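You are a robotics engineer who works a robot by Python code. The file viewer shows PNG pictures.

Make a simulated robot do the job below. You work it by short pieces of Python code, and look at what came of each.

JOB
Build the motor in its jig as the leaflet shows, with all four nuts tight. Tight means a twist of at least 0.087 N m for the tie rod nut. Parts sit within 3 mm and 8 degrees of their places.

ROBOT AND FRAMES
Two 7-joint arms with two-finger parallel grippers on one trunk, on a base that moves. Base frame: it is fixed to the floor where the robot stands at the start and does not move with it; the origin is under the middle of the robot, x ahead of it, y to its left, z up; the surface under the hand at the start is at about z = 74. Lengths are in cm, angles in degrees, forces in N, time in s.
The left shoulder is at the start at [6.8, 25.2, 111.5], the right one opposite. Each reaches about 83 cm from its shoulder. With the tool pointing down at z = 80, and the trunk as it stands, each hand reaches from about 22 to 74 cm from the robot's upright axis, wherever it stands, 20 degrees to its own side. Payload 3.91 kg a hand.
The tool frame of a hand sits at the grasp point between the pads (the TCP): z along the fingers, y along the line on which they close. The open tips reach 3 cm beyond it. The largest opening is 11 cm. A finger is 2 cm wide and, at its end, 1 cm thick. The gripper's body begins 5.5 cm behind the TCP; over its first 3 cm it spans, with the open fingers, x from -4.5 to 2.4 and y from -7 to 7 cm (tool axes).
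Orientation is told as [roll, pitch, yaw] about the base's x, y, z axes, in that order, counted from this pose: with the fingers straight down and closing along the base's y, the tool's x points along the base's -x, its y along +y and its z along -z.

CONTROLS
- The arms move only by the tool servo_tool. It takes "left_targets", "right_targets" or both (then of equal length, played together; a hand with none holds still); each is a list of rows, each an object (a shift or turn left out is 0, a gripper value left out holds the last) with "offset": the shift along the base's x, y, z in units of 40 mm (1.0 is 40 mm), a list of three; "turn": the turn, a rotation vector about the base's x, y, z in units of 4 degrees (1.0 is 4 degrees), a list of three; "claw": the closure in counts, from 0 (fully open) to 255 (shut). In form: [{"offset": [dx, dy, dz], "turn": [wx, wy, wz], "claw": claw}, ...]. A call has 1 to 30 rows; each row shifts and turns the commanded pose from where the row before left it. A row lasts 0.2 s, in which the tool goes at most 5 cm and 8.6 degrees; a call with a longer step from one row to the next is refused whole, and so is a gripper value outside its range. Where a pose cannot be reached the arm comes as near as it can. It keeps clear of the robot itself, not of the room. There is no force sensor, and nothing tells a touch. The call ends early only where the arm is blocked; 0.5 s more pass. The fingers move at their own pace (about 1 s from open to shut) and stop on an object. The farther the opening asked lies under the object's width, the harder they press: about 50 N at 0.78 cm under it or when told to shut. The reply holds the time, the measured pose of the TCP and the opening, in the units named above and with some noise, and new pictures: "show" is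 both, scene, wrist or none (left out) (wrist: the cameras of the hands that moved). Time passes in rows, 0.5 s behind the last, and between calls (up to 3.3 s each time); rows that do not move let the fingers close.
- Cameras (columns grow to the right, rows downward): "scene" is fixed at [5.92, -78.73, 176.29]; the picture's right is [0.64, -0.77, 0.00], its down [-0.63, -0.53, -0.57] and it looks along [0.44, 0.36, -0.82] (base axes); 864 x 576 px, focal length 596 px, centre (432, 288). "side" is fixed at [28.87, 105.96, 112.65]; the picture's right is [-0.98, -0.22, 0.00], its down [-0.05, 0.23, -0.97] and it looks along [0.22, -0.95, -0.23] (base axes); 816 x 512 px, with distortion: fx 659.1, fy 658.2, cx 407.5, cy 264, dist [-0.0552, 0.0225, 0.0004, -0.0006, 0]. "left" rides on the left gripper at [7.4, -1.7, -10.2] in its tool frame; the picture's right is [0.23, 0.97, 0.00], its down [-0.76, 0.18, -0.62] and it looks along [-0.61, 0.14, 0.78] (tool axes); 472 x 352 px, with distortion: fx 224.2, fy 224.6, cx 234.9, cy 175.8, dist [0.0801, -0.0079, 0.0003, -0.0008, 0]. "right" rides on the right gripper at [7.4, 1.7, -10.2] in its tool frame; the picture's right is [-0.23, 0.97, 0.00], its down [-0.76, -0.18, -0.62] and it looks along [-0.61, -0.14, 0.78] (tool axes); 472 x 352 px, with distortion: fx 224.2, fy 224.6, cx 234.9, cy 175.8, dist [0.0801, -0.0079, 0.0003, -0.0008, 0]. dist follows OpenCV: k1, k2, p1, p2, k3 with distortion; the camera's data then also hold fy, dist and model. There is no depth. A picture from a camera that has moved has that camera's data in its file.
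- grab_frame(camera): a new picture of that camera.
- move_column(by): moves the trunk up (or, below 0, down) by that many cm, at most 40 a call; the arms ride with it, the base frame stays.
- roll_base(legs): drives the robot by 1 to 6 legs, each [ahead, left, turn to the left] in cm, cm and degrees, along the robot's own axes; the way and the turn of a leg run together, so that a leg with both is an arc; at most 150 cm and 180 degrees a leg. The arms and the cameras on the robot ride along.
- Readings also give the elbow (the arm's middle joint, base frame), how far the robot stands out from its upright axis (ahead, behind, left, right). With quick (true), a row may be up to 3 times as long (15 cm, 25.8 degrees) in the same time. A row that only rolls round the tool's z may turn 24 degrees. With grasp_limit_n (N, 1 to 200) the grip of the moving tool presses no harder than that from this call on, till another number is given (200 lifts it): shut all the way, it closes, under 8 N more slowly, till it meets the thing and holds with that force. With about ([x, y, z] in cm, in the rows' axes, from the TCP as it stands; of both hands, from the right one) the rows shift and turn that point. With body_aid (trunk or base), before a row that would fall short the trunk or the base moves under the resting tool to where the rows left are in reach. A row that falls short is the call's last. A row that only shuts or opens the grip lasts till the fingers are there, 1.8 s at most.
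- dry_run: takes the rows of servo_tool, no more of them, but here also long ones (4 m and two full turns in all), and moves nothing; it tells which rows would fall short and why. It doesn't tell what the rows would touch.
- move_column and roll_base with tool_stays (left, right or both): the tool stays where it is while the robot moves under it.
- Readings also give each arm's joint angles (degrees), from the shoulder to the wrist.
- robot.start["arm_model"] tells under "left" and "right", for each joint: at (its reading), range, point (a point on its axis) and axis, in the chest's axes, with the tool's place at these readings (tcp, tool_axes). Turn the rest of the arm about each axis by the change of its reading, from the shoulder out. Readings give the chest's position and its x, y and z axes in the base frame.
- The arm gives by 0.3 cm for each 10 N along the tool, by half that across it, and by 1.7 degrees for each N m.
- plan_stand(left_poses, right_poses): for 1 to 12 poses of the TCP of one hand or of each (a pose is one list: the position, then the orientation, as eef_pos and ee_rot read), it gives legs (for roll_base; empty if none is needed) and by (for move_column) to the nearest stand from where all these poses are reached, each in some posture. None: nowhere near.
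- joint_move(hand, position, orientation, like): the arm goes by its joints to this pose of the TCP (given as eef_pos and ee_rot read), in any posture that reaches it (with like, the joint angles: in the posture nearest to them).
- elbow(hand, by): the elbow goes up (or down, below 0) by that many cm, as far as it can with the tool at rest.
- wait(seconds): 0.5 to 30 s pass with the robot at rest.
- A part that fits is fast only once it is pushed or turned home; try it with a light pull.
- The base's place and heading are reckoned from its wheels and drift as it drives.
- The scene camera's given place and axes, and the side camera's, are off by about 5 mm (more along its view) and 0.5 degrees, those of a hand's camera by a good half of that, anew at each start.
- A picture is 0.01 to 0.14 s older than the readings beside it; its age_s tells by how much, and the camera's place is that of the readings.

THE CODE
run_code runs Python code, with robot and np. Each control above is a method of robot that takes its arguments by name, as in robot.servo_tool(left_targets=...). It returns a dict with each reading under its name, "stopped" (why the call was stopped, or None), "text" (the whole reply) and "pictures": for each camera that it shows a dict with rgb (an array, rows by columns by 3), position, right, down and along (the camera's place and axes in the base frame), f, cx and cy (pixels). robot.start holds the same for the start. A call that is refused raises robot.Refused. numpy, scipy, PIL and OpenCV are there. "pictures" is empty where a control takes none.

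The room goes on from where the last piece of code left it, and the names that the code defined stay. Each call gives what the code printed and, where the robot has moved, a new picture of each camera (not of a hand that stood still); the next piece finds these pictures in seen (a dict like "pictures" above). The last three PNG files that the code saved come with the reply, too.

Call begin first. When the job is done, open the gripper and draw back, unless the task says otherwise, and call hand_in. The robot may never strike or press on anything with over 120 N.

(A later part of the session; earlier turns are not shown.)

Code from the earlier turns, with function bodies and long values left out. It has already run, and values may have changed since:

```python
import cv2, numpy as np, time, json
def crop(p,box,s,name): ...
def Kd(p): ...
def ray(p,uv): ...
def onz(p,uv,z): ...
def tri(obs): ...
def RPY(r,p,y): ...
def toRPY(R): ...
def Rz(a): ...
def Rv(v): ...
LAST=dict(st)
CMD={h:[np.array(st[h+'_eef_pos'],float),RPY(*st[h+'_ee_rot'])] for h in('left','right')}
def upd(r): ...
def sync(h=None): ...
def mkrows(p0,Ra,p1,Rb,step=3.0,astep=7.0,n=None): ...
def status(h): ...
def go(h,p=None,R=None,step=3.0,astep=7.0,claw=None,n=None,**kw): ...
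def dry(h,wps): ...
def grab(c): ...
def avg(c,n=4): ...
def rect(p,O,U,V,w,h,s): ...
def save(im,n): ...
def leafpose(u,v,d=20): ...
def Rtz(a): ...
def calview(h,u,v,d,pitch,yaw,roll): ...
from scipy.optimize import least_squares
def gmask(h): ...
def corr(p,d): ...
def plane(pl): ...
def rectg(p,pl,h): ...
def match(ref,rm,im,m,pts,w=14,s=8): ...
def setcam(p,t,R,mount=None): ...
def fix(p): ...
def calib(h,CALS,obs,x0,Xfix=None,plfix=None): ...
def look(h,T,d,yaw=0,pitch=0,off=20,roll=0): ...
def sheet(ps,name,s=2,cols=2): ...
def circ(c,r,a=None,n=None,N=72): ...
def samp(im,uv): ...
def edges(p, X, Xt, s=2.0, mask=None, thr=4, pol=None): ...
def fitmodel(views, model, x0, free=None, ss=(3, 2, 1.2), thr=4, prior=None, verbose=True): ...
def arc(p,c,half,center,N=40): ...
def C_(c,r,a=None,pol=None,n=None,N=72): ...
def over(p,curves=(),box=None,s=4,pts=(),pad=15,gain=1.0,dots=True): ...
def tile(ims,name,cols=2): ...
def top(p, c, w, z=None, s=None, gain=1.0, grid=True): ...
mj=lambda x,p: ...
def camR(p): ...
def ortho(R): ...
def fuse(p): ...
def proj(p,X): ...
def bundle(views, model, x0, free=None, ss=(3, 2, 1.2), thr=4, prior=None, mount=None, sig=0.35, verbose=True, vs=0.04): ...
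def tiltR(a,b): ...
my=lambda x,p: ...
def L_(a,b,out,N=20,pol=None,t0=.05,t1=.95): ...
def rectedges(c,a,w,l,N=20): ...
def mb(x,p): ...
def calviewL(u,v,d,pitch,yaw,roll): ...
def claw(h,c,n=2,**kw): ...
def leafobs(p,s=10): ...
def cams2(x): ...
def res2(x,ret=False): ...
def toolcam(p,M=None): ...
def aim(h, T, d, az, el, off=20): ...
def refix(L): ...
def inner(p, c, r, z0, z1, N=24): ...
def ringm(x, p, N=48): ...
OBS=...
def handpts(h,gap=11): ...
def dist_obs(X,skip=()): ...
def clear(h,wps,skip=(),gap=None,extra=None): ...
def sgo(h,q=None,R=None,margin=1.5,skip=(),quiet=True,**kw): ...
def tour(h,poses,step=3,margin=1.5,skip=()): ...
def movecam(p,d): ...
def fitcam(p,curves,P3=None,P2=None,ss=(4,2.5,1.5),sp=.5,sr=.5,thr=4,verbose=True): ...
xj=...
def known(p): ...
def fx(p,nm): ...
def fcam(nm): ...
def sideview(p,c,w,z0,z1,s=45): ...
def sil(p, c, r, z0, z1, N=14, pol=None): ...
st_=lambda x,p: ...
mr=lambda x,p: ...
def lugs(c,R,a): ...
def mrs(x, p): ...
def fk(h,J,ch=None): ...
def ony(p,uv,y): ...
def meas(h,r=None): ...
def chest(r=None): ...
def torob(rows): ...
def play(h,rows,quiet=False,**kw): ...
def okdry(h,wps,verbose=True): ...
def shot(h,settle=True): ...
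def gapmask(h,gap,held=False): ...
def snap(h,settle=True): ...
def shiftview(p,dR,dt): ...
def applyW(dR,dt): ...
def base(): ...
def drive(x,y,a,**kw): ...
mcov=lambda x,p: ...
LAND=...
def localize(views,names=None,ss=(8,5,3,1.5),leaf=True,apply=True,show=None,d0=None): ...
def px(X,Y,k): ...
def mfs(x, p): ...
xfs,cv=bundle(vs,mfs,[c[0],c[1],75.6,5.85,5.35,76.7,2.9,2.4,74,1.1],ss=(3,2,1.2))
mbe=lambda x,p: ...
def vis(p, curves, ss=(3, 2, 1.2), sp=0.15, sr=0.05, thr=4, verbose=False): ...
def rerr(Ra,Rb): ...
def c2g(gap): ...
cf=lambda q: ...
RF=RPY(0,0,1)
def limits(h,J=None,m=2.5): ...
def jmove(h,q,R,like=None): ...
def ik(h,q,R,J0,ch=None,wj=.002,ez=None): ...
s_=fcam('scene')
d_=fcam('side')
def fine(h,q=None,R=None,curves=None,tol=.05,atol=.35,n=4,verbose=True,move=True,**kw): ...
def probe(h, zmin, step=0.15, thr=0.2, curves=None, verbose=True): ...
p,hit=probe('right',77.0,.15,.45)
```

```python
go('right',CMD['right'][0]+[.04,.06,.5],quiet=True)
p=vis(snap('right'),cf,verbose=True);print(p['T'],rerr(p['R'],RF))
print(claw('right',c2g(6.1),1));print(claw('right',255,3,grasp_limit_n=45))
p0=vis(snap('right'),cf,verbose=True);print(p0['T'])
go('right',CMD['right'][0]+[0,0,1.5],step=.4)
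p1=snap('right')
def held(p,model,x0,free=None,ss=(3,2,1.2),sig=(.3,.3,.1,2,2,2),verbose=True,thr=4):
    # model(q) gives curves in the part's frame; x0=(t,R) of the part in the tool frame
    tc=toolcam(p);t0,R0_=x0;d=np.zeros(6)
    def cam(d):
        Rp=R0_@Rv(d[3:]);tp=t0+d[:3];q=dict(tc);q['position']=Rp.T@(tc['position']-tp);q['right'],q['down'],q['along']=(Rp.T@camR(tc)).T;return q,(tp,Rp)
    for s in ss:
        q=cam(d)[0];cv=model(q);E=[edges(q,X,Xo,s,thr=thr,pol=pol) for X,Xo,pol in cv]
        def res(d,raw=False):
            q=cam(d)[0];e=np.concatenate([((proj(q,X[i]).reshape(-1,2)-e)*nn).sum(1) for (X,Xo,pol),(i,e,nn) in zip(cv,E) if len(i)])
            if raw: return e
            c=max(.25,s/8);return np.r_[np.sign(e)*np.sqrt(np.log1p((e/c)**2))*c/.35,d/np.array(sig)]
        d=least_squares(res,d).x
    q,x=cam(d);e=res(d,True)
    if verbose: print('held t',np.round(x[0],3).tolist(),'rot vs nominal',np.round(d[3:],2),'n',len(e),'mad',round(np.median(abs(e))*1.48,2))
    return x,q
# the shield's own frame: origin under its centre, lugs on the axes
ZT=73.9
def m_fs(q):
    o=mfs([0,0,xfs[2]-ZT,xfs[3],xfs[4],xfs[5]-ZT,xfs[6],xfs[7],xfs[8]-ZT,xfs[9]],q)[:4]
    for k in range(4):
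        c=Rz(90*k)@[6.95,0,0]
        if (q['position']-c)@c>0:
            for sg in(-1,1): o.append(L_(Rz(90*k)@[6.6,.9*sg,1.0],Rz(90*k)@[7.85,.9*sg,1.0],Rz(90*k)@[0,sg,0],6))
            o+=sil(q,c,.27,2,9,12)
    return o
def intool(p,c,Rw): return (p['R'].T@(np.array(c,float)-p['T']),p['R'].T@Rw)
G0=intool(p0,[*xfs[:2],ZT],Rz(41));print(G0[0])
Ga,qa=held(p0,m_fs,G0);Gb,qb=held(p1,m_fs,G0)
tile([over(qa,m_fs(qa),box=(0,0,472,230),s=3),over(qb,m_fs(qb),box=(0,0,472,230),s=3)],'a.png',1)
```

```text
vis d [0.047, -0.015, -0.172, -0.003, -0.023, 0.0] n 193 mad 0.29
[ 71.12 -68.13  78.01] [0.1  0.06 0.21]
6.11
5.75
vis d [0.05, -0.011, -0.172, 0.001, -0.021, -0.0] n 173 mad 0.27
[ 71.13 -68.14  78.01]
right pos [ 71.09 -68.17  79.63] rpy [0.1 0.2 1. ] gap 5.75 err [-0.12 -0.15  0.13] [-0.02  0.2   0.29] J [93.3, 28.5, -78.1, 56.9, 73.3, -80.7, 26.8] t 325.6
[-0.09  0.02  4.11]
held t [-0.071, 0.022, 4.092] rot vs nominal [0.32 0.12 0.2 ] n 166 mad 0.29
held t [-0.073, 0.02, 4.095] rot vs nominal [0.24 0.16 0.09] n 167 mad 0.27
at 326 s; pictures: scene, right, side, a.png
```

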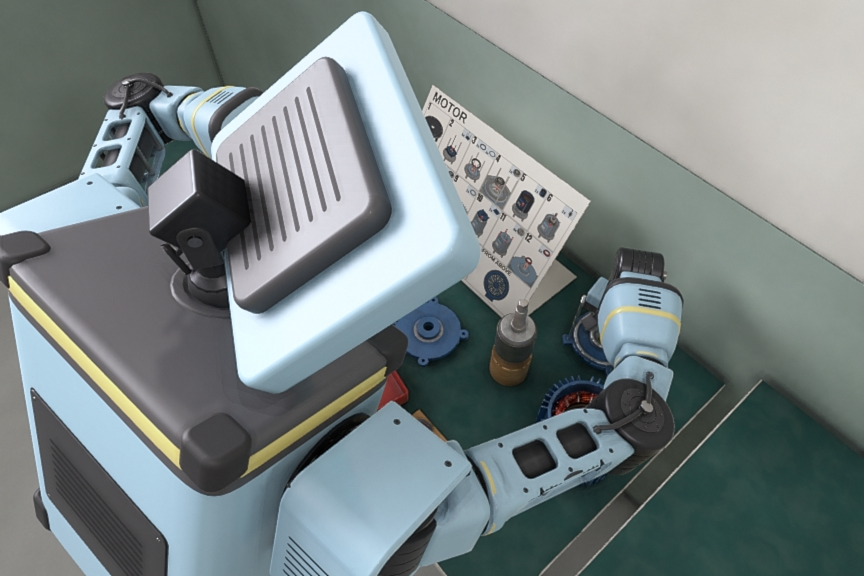

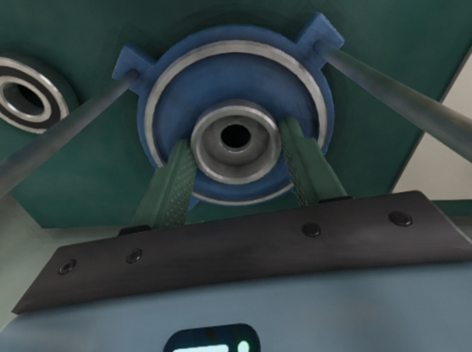

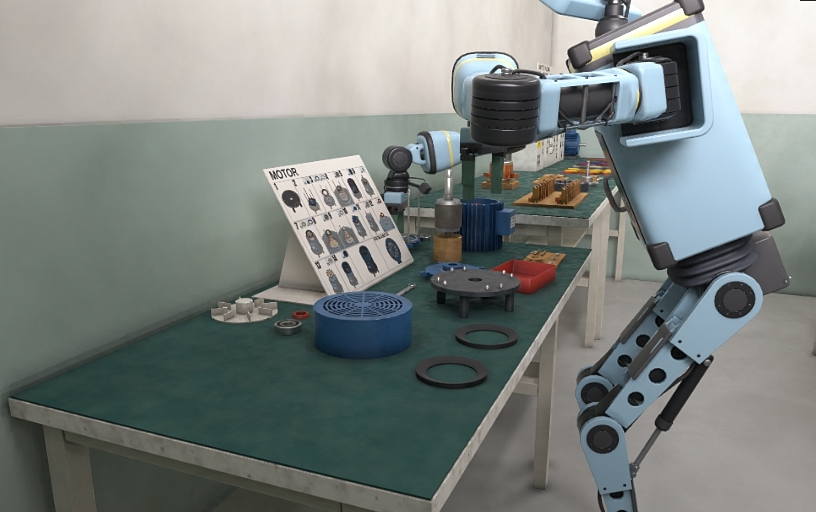

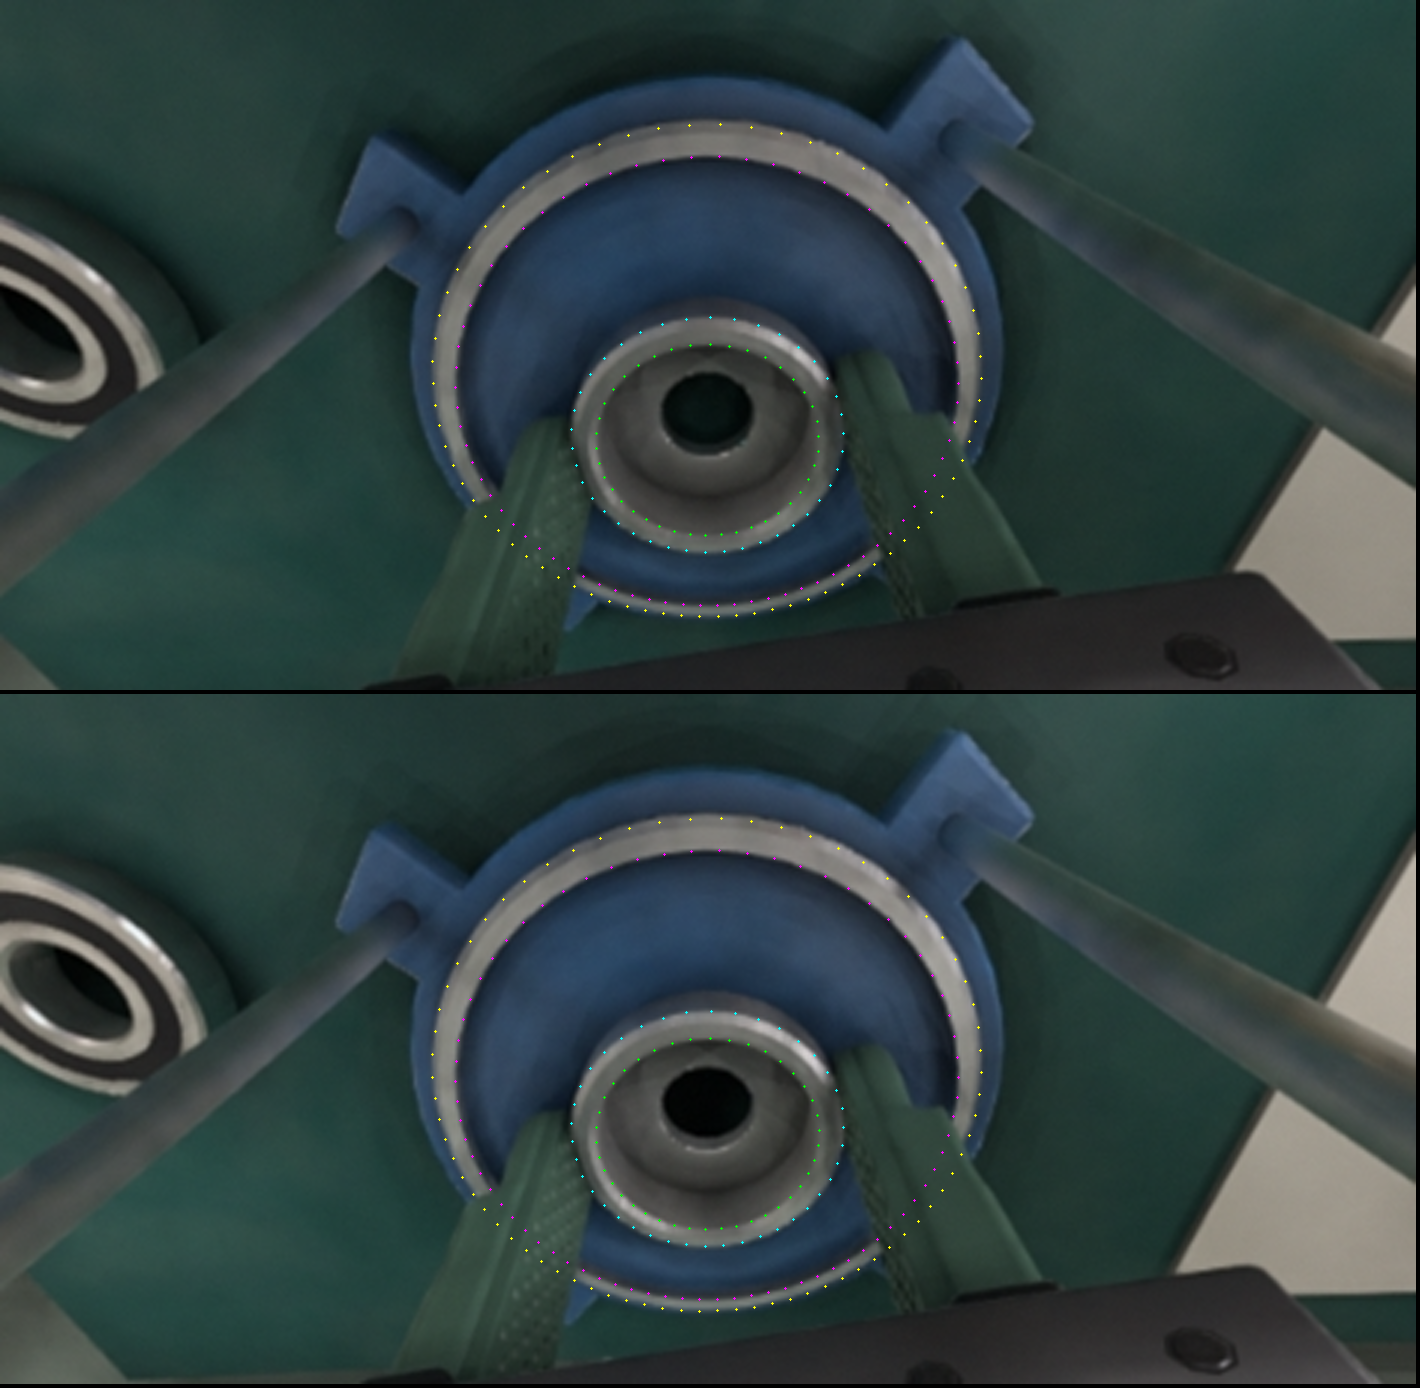

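```python
def m_fs(q):
    o=mfs([0,0,xfs[2]-ZT,xfs[3],xfs[4],xfs[5]-ZT,xfs[6],xfs[7],xfs[8]-ZT,xfs[9]],q)[:4]
    for k in range(4):
        c=Rz(90*k)@[6.95,0,0]
        if q['position']@c>0:
            for sg in(-1,1): o.append(L_(Rz(90*k)@[6.6,.9*sg,1.0],Rz(90*k)@[7.85,.9*sg,1.0],Rz(90*k)@[0,sg,0],6))
            o+=sil(q,c,.27,2,9,12)
    return o
Gb,qb=held(p1,m_fs,G0)
del OBS['fshield']
sgo('right',[*xfs[:2],92],RF,step=1.5,skip=('table',))
sgo('right',[68,-72,104],RF,step=2)
sgo('right',[56,-75,106],RF,step=2,quiet=False)
p2=snap('right');Gc,qc=held(p2,m_fs,G0)
r=drive(2,-8,-10)
p3=snap('right');Gd,qd=held(p3,m_fs,G0);status('right');status('left')
tile([over(qd,m_fs(qd),box=(0,0,472,230),s=3)],'a.png',1)
```

```text
held t [-0.077, 0.018, 4.1] rot vs nominal [ 0.12 -0.12  0.55] n 226 mad 0.36
right pos [ 55.97 -74.67 105.99] rpy [ 0.5 -0.2  1.5] gap 5.72 err [-0.03  0.33 -0.01] [ 0.5  -0.19  0.79] J [113.3, 60.3, -71.0, 105.9, 94.2, -106.4, 44.5] t 331.8
held t [-0.158, 0.073, 4.103] rot vs nominal [ 1.07 -1.6   0.62] n 146 mad 0.42
drive None t 336.6 [  2.22  -8.19 -10.11] [6.23, -8.57, 116.27]
held t [-0.178, 0.068, 4.074] rot vs nominal [ 0.72 -2.08  0.54] n 148 mad 0.41
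right pos [ 42.52 -49.37 105.94] rpy [ 0.7 -0.2 -9. ] gap 5.75 err [-0.07  0.09  0.04] [ 0.2  -0.03  0.2 ] J [113.2, 60.1, -70.9, 105.8, 94.3, -106.4, 44.6] t 337.1
left pos [39.15  5.49 98.31] rpy [  0.    0.1 -30.7] gap 11.0 err [-0.02 -0.03  0.01] [0. 0. 0.] J [104.9, 52.4, -74.3, 137.5, 91.4, -99.9, 64.3] t 337.1
at 337 s; pictures: scene, right, left, side, a.png
```

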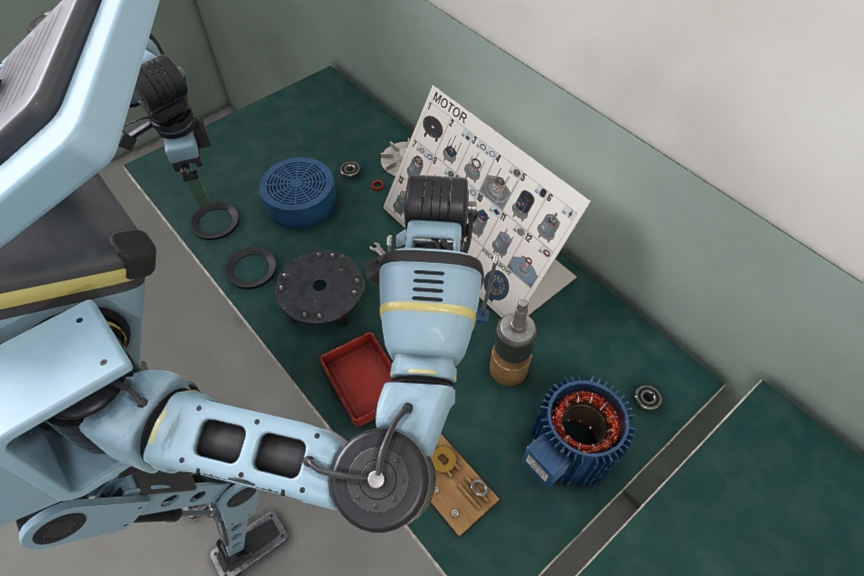

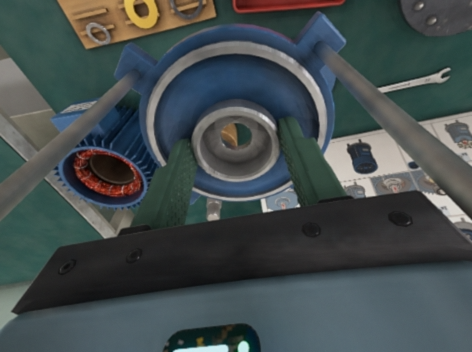

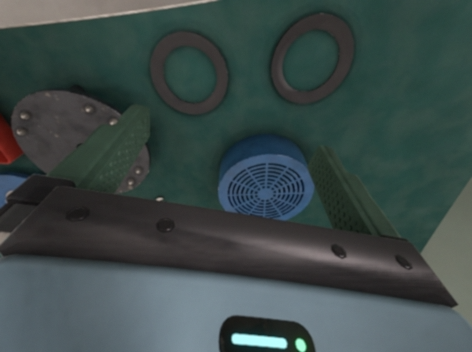

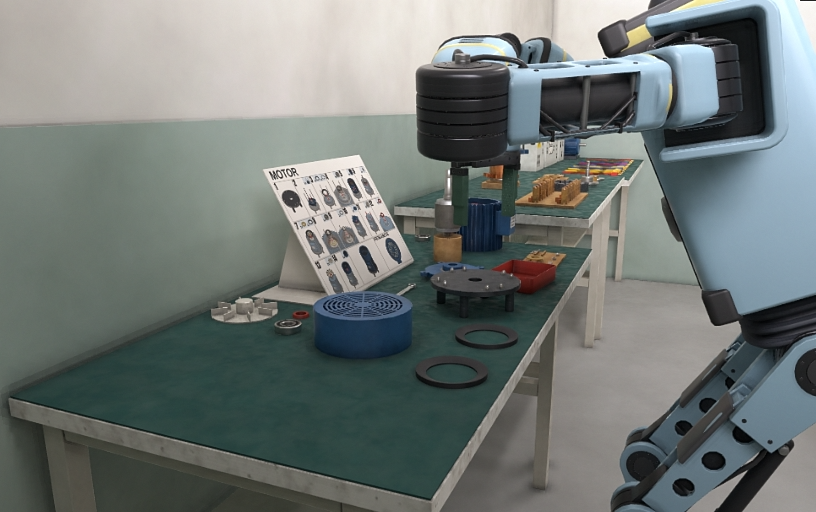

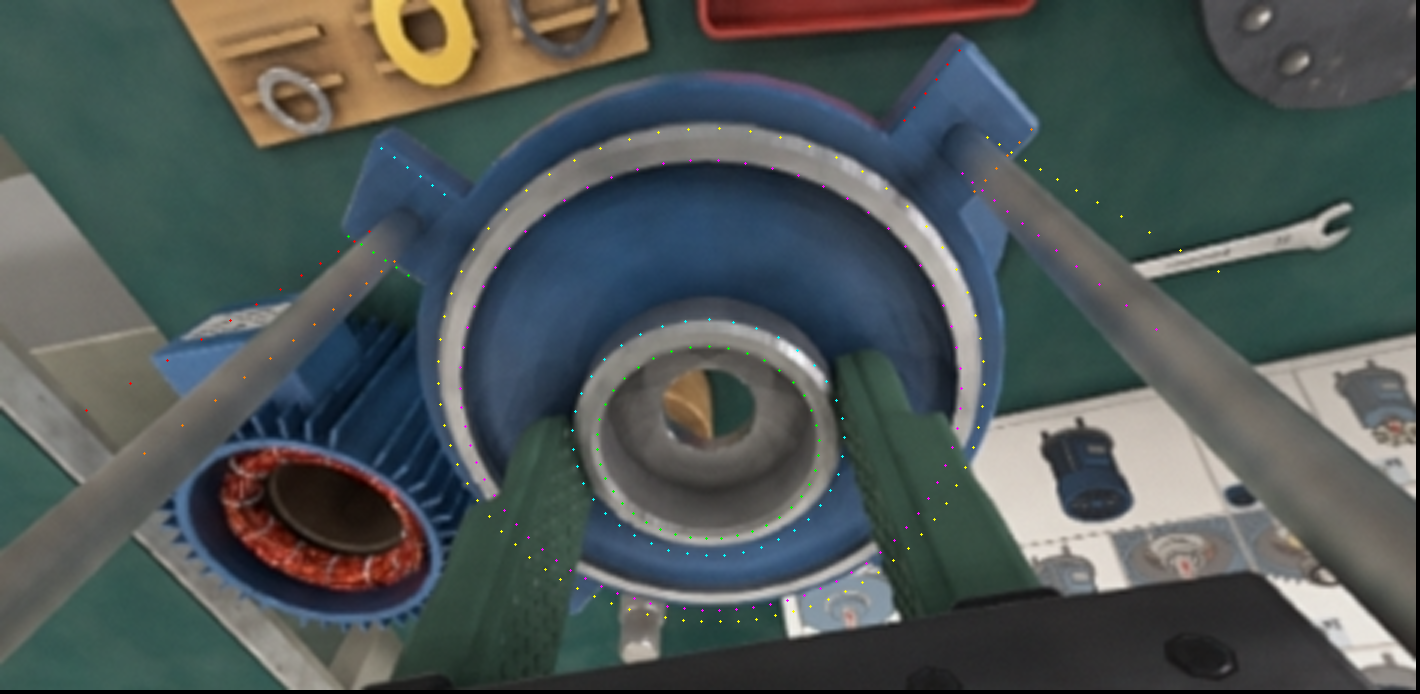

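```python
def tilted(G,a,piv=np.array([0,0,2.55])):
    Q=Rv([0,a,0]);return (piv+Q@(G[0]-piv),Q@G[1])
def gdesc(G,ref=None):
    print('  t',np.round(G[0],3).tolist(),'axis in tool',np.round(np.degrees(G[1][:2,2]),2).tolist(),'lug az',round(float(np.degrees(np.arctan2(G[1][1,0],G[1][0,0]))),2))
for pp in(p2,p3):
    for a in(-6,6):
        G,q=held(pp,m_fs,tilted(Gb,a),ss=(6,4,2,1.2),sig=(.3,.3,.1,4,4,2));gdesc(G)
        if a==-6: G1,q1=G,q
gdesc(Gb)
tile([over(q1,m_fs(q1),box=(0,0,472,230),s=3),over(q,m_fs(q),box=(0,0,472,230),s=3)],'a.png',1)
```

```text
held t [-0.056, 0.08, 4.298] rot vs nominal [ 7.02  5.51 -0.37] n 226 mad 0.32
  t [-0.056, 0.08, 4.298] axis in tool [-2.67, -1.93] lug az 139.9
held t [-0.056, 0.08, 4.299] rot vs nominal [-0.72 -3.66 -0.15] n 225 mad 0.31
  t [-0.056, 0.08, 4.299] axis in tool [-2.67, -1.93] lug az 139.89
held t [-0.221, 0.081, 4.363] rot vs nominal [2.12 0.2  0.89] n 121 mad 0.81
  t [-0.221, 0.081, 4.363] axis in tool [4.52, -1.59] lug az 138.62
held t [-0.058, 0.084, 4.317] rot vs nominal [-0.62 -3.83  0.04] n 227 mad 0.35
  t [-0.058, 0.084, 4.317] axis in tool [-2.61, -2.12] lug az 139.72
  t [-0.077, 0.018, 4.1] axis in tool [0.07, -0.12] lug az 139.66
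at 337 s; pictures: a.png
```

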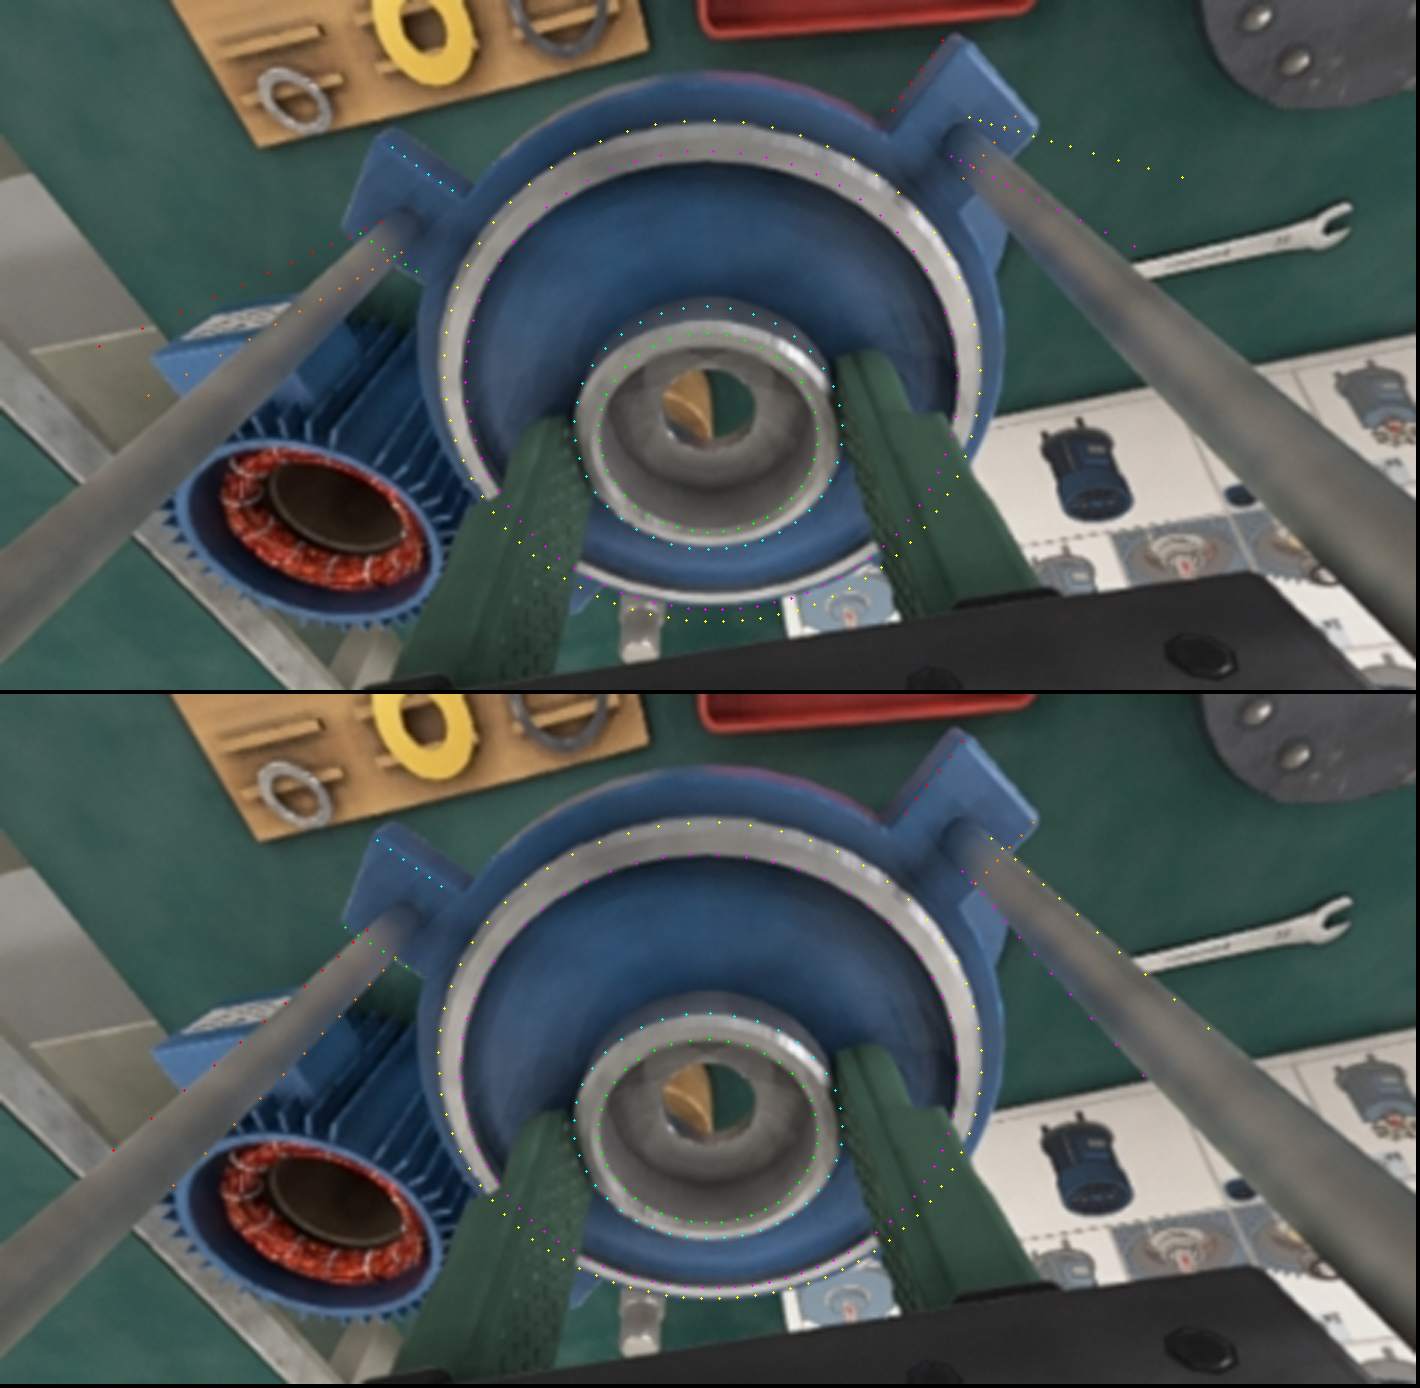

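```python
Gd=G
s_=fcam('scene')
sgo('right',[42,-43,96],step=1.5,quiet=False)
p4=snap('right');Ge,q=held(p4,m_fs,Gd,ss=(4,2,1.2));gdesc(Ge);print(LAST['right_elbow'],rerr(p4['R'],CMD['right'][1]))
qq,R=aim('left',[42,-43,101],44,-85,10,off=16);print(qq,toRPY(R))
sgo('left',[42,2,104],[0,-30,-60])
sgo('left',qq,R,quiet=False)
pl=snap('left')
save(np.ascontiguousarray(over(pl,box=(130,20,330,220),s=5)[::-1,::-1]),'a.png')
```

```text
right pos [ 41.84 -43.06  95.98] rpy [ 0.5 -0.1 -9.2] gap 5.75 err [-0.16 -0.06 -0.02] [ 0.02  0.1  -0.  ] J [103.9, 56.6, -76.6, 114.4, 86.0, -95.7, 55.4] t 339.2
held t [-0.058, 0.079, 4.314] rot vs nominal [-0.02  0.23 -0.46] n 222 mad 0.3
  t [-0.058, 0.079, 4.314] axis in tool [-2.78, -1.95] lug az 140.17
[18.69, -63.18, 111.86] [0.01 0.06 0.02]
[ 38.39 -12.59 110.76] [  0. -64. -85.]
left pos [ 38.27 -12.59 110.98] rpy [ -0.1 -63.9 -84.8] gap 11.0 err [-0.12  0.01  0.22] [0.1  0.05 0.4 ] J [95.6, 46.0, -59.9, 140.6, 73.0, -49.4, 21.5] t 343.0
at 344 s; pictures: scene, right, left, side, a.png
```

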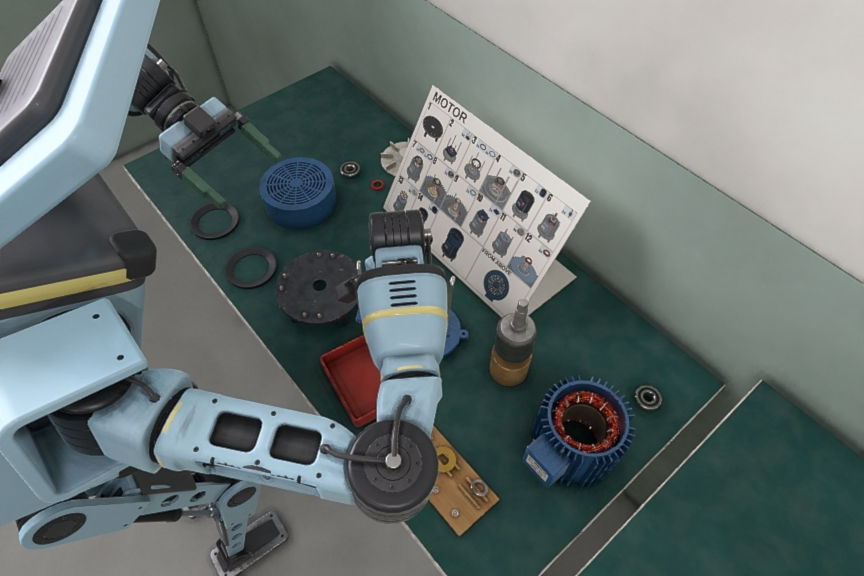

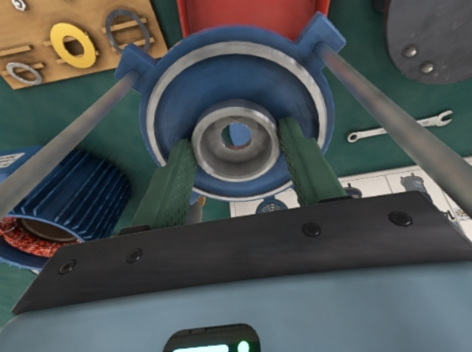

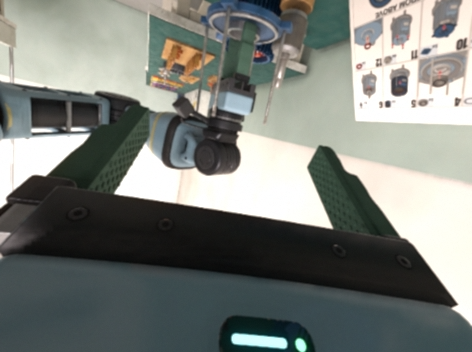

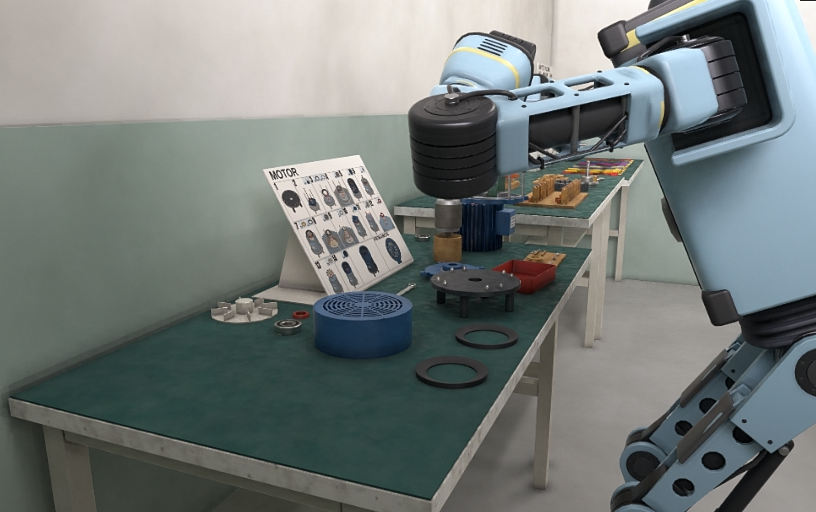

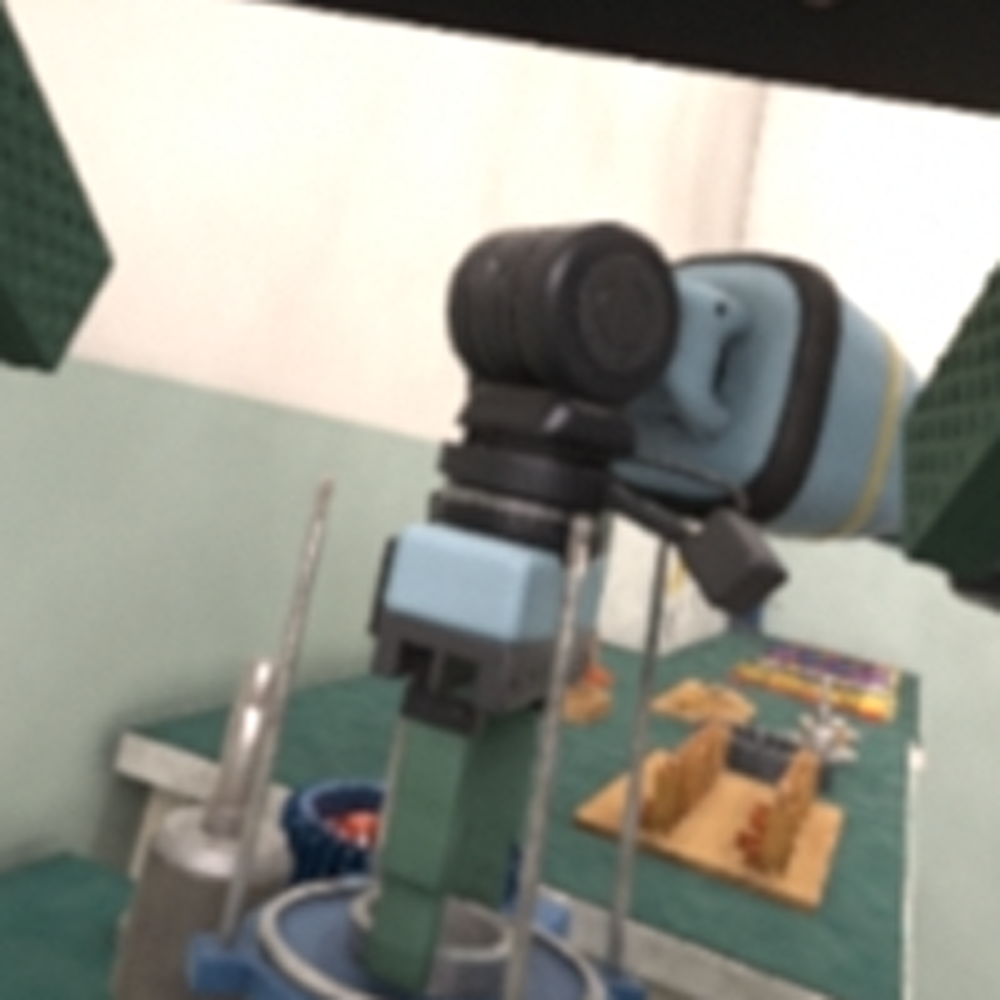

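```python
sgo('left',[42,-5,104],[0,-30,-70])
vl=tour('left',[look('left',[46,-19,79],30,yaw=-60,pitch=-8),look('left',[50,-12,79],32,yaw=-20,pitch=-10)])
C,vl=localize(vl,names=['jig','jighole','cover','rshield'],show='a.png')
AB=-9.57
```

```text
[ 43.  -14.7  96.1] [ -0.  -8. -60.] [106.9, 18.9, -82.0, 112.0, 79.2, -92.0, 42.3] [45.45, 17.81, 111.36]
[ 43.4 -10.3  97.7] [  0. -10. -20.] [107.2, 24.1, -79.9, 119.2, 77.0, -98.6, 83.1] [45.28, 20.63, 111.69]
drift [0.169, 0.201, -0.06] n 442 mad 0.346 view [[-0.01, 0.02, -0.01, -0.03, -0.0, 0.01], [0.01, -0.02, 0.06, -0.07, -0.0, -0.01]]
at 349 s; pictures: scene, left, side, a.png
```

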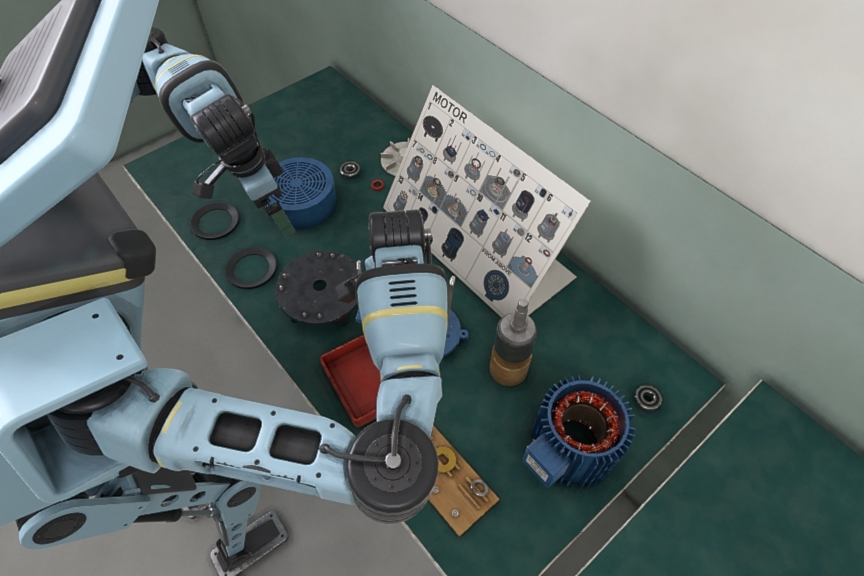

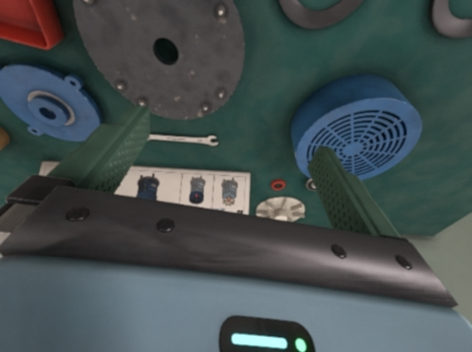

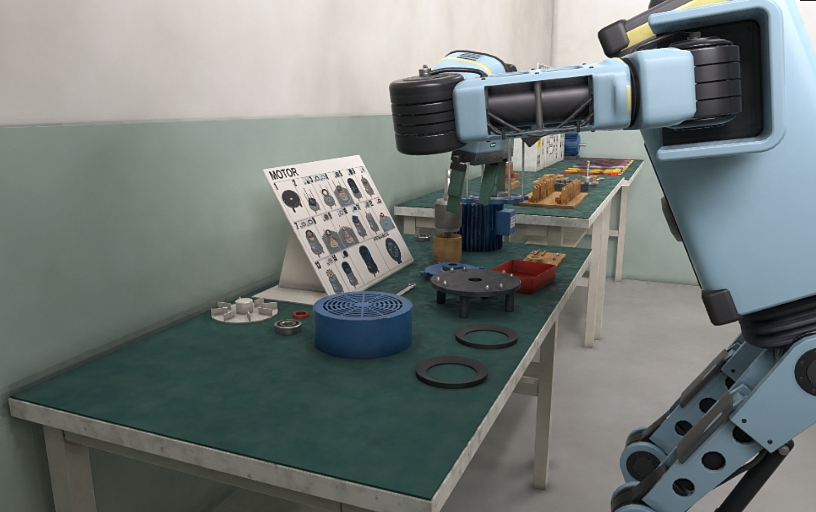

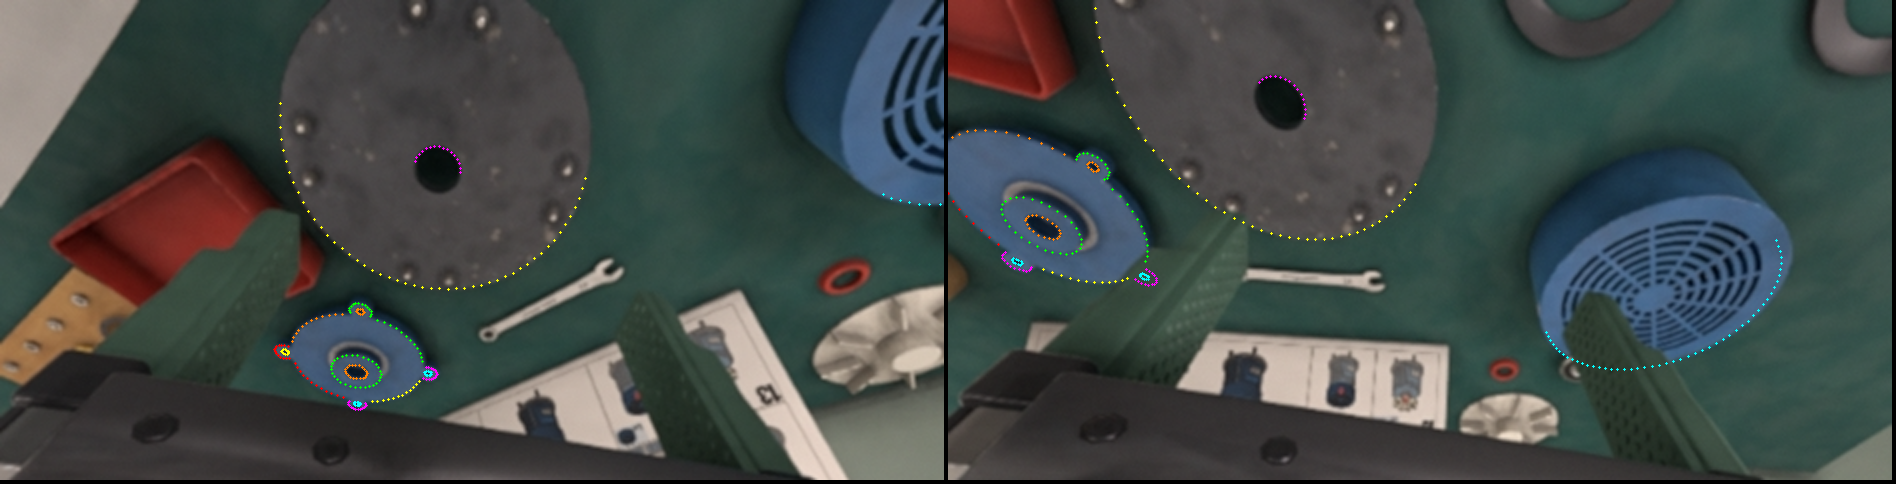

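```python
del LAND['cover']
JC=np.array([xj[0],xj[1],xj[2]])
OBSL=aim('left',JC+[0,0,1],38,-95,30,off=20);print(OBSL[0],toRPY(OBSL[1]))
sgo('left',[44,3,99],[0,-25,-70]);sgo('left',*OBSL)
def toolfor(G,c,Rw):
    R=Rw@G[1].T;return np.array(c,float)-R@G[0],R
RJ=Rz(AB+45)
q,R=toolfor(Ge,JC+[0,0,8],RJ);print(q,toRPY(R))
sgo('right',[43,-35,q[2]],R,step=1.5,quiet=False)
sgo('right',q,R,step=1.5,quiet=False)
p=snap('right');Ge,_=held(p,m_fs,Ge);gdesc(Ge)
def holdmask(p,G,cyl):
    # masks out what a held part hides: cyl = list of point sets in the part's frame
    m=p['mask'].copy()
    for X in cyl:
        Xw=p['T']+(G[0]+X@G[1].T)@p['R'].T
        Xc=(Xw-p['position'])@camR(p);k=Xc[:,2]>1
        cv2.fillConvexPoly(m,cv2.convexHull(np.clip(proj(p,Xw[k]),-2000,2000).round().astype(np.int32)),0)
    q=dict(p);q['mask']=cv2.erode(m,np.ones((3,3),np.uint8));return q
def cylpts(c,r,z0,z1,N=24): return np.vstack([circ([c[0],c[1],z0],r,N=N),circ([c[0],c[1],z1],r,N=N)])
FSH=[cylpts([0,0],6.5,0,1.4)]+[cylpts(Rz(90*k)@[7.1,0,0],1.2,0,1.1,12) for k in range(4)]+[cylpts(Rz(90*k)@[6.95,0,0],.35,1,11,8) for k in range(4)]
cj=lambda q:[C_(JC,xj[3],N=120)]
p=fine('right',*toolfor(Ge,JC+[0,0,2.5],RJ),step=1,tol=.08)
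pv=vis(holdmask(p,Ge,FSH),cj,verbose=True)
pl=snap('left',False)
def wpts(p,G,X): return p['T']+(G[0]+np.asarray(X)@G[1].T)@p['R'].T
PINS=np.array([JC+RJ@Rz(90*k)@[7.33,sg*1.46,.6] for k in range(4) for sg in(-1,1)])
tile([over(pv,cj(pv),pts=[PINS],box=(60,0,420,220),s=4),np.ascontiguousarray(over(pl,cj(pl),pts=[PINS],box=(140,20,330,170),s=6)[::-1,::-1])],'a.png',1)
```

```text
[44.07  1.7  96.18] [  0. -40. -95.]
[ 43.16 -18.63  91.74] [-1.96 -2.78 -4.33]
right pos [ 42.91 -34.9   91.63] rpy [-1.9 -2.9 -4.7] gap 5.75 err [-0.09  0.1  -0.11] [ 0.05 -0.13 -0.14] J [100.0, 44.9, -80.3, 116.1, 76.5, -94.1, 63.8] t 354.3
right pos [ 43.08 -18.57  91.79] rpy [-1.9 -3.  -4.7] gap 5.75 err [-0.09  0.06  0.05] [ 0.04 -0.23 -0.14] J [101.2, 19.0, -82.9, 108.8, 75.0, -98.0, 82.0] t 357.0
held t [-0.06, 0.079, 4.323] rot vs nominal [-0.05 -0.28  0.59] n 229 mad 0.39
  t [-0.06, 0.079, 4.323] axis in tool [-2.53, -2.09] lug az 139.59
fine right [ 43.18 -18.62  86.25] err [0.022, 0.042, 0.074] [-0.01 -0.05 -0.03] it 3  [96.3, 18.8, -87.0, 105.8, 69.3, -93.5, 80.8] [32.05, -47.16, 105.14]
vis d [-0.107, -0.106, -0.092, -0.005, 0.004, -0.0] n 25 mad 0.45
at 363 s; pictures: scene, right, left, side, a.png
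```

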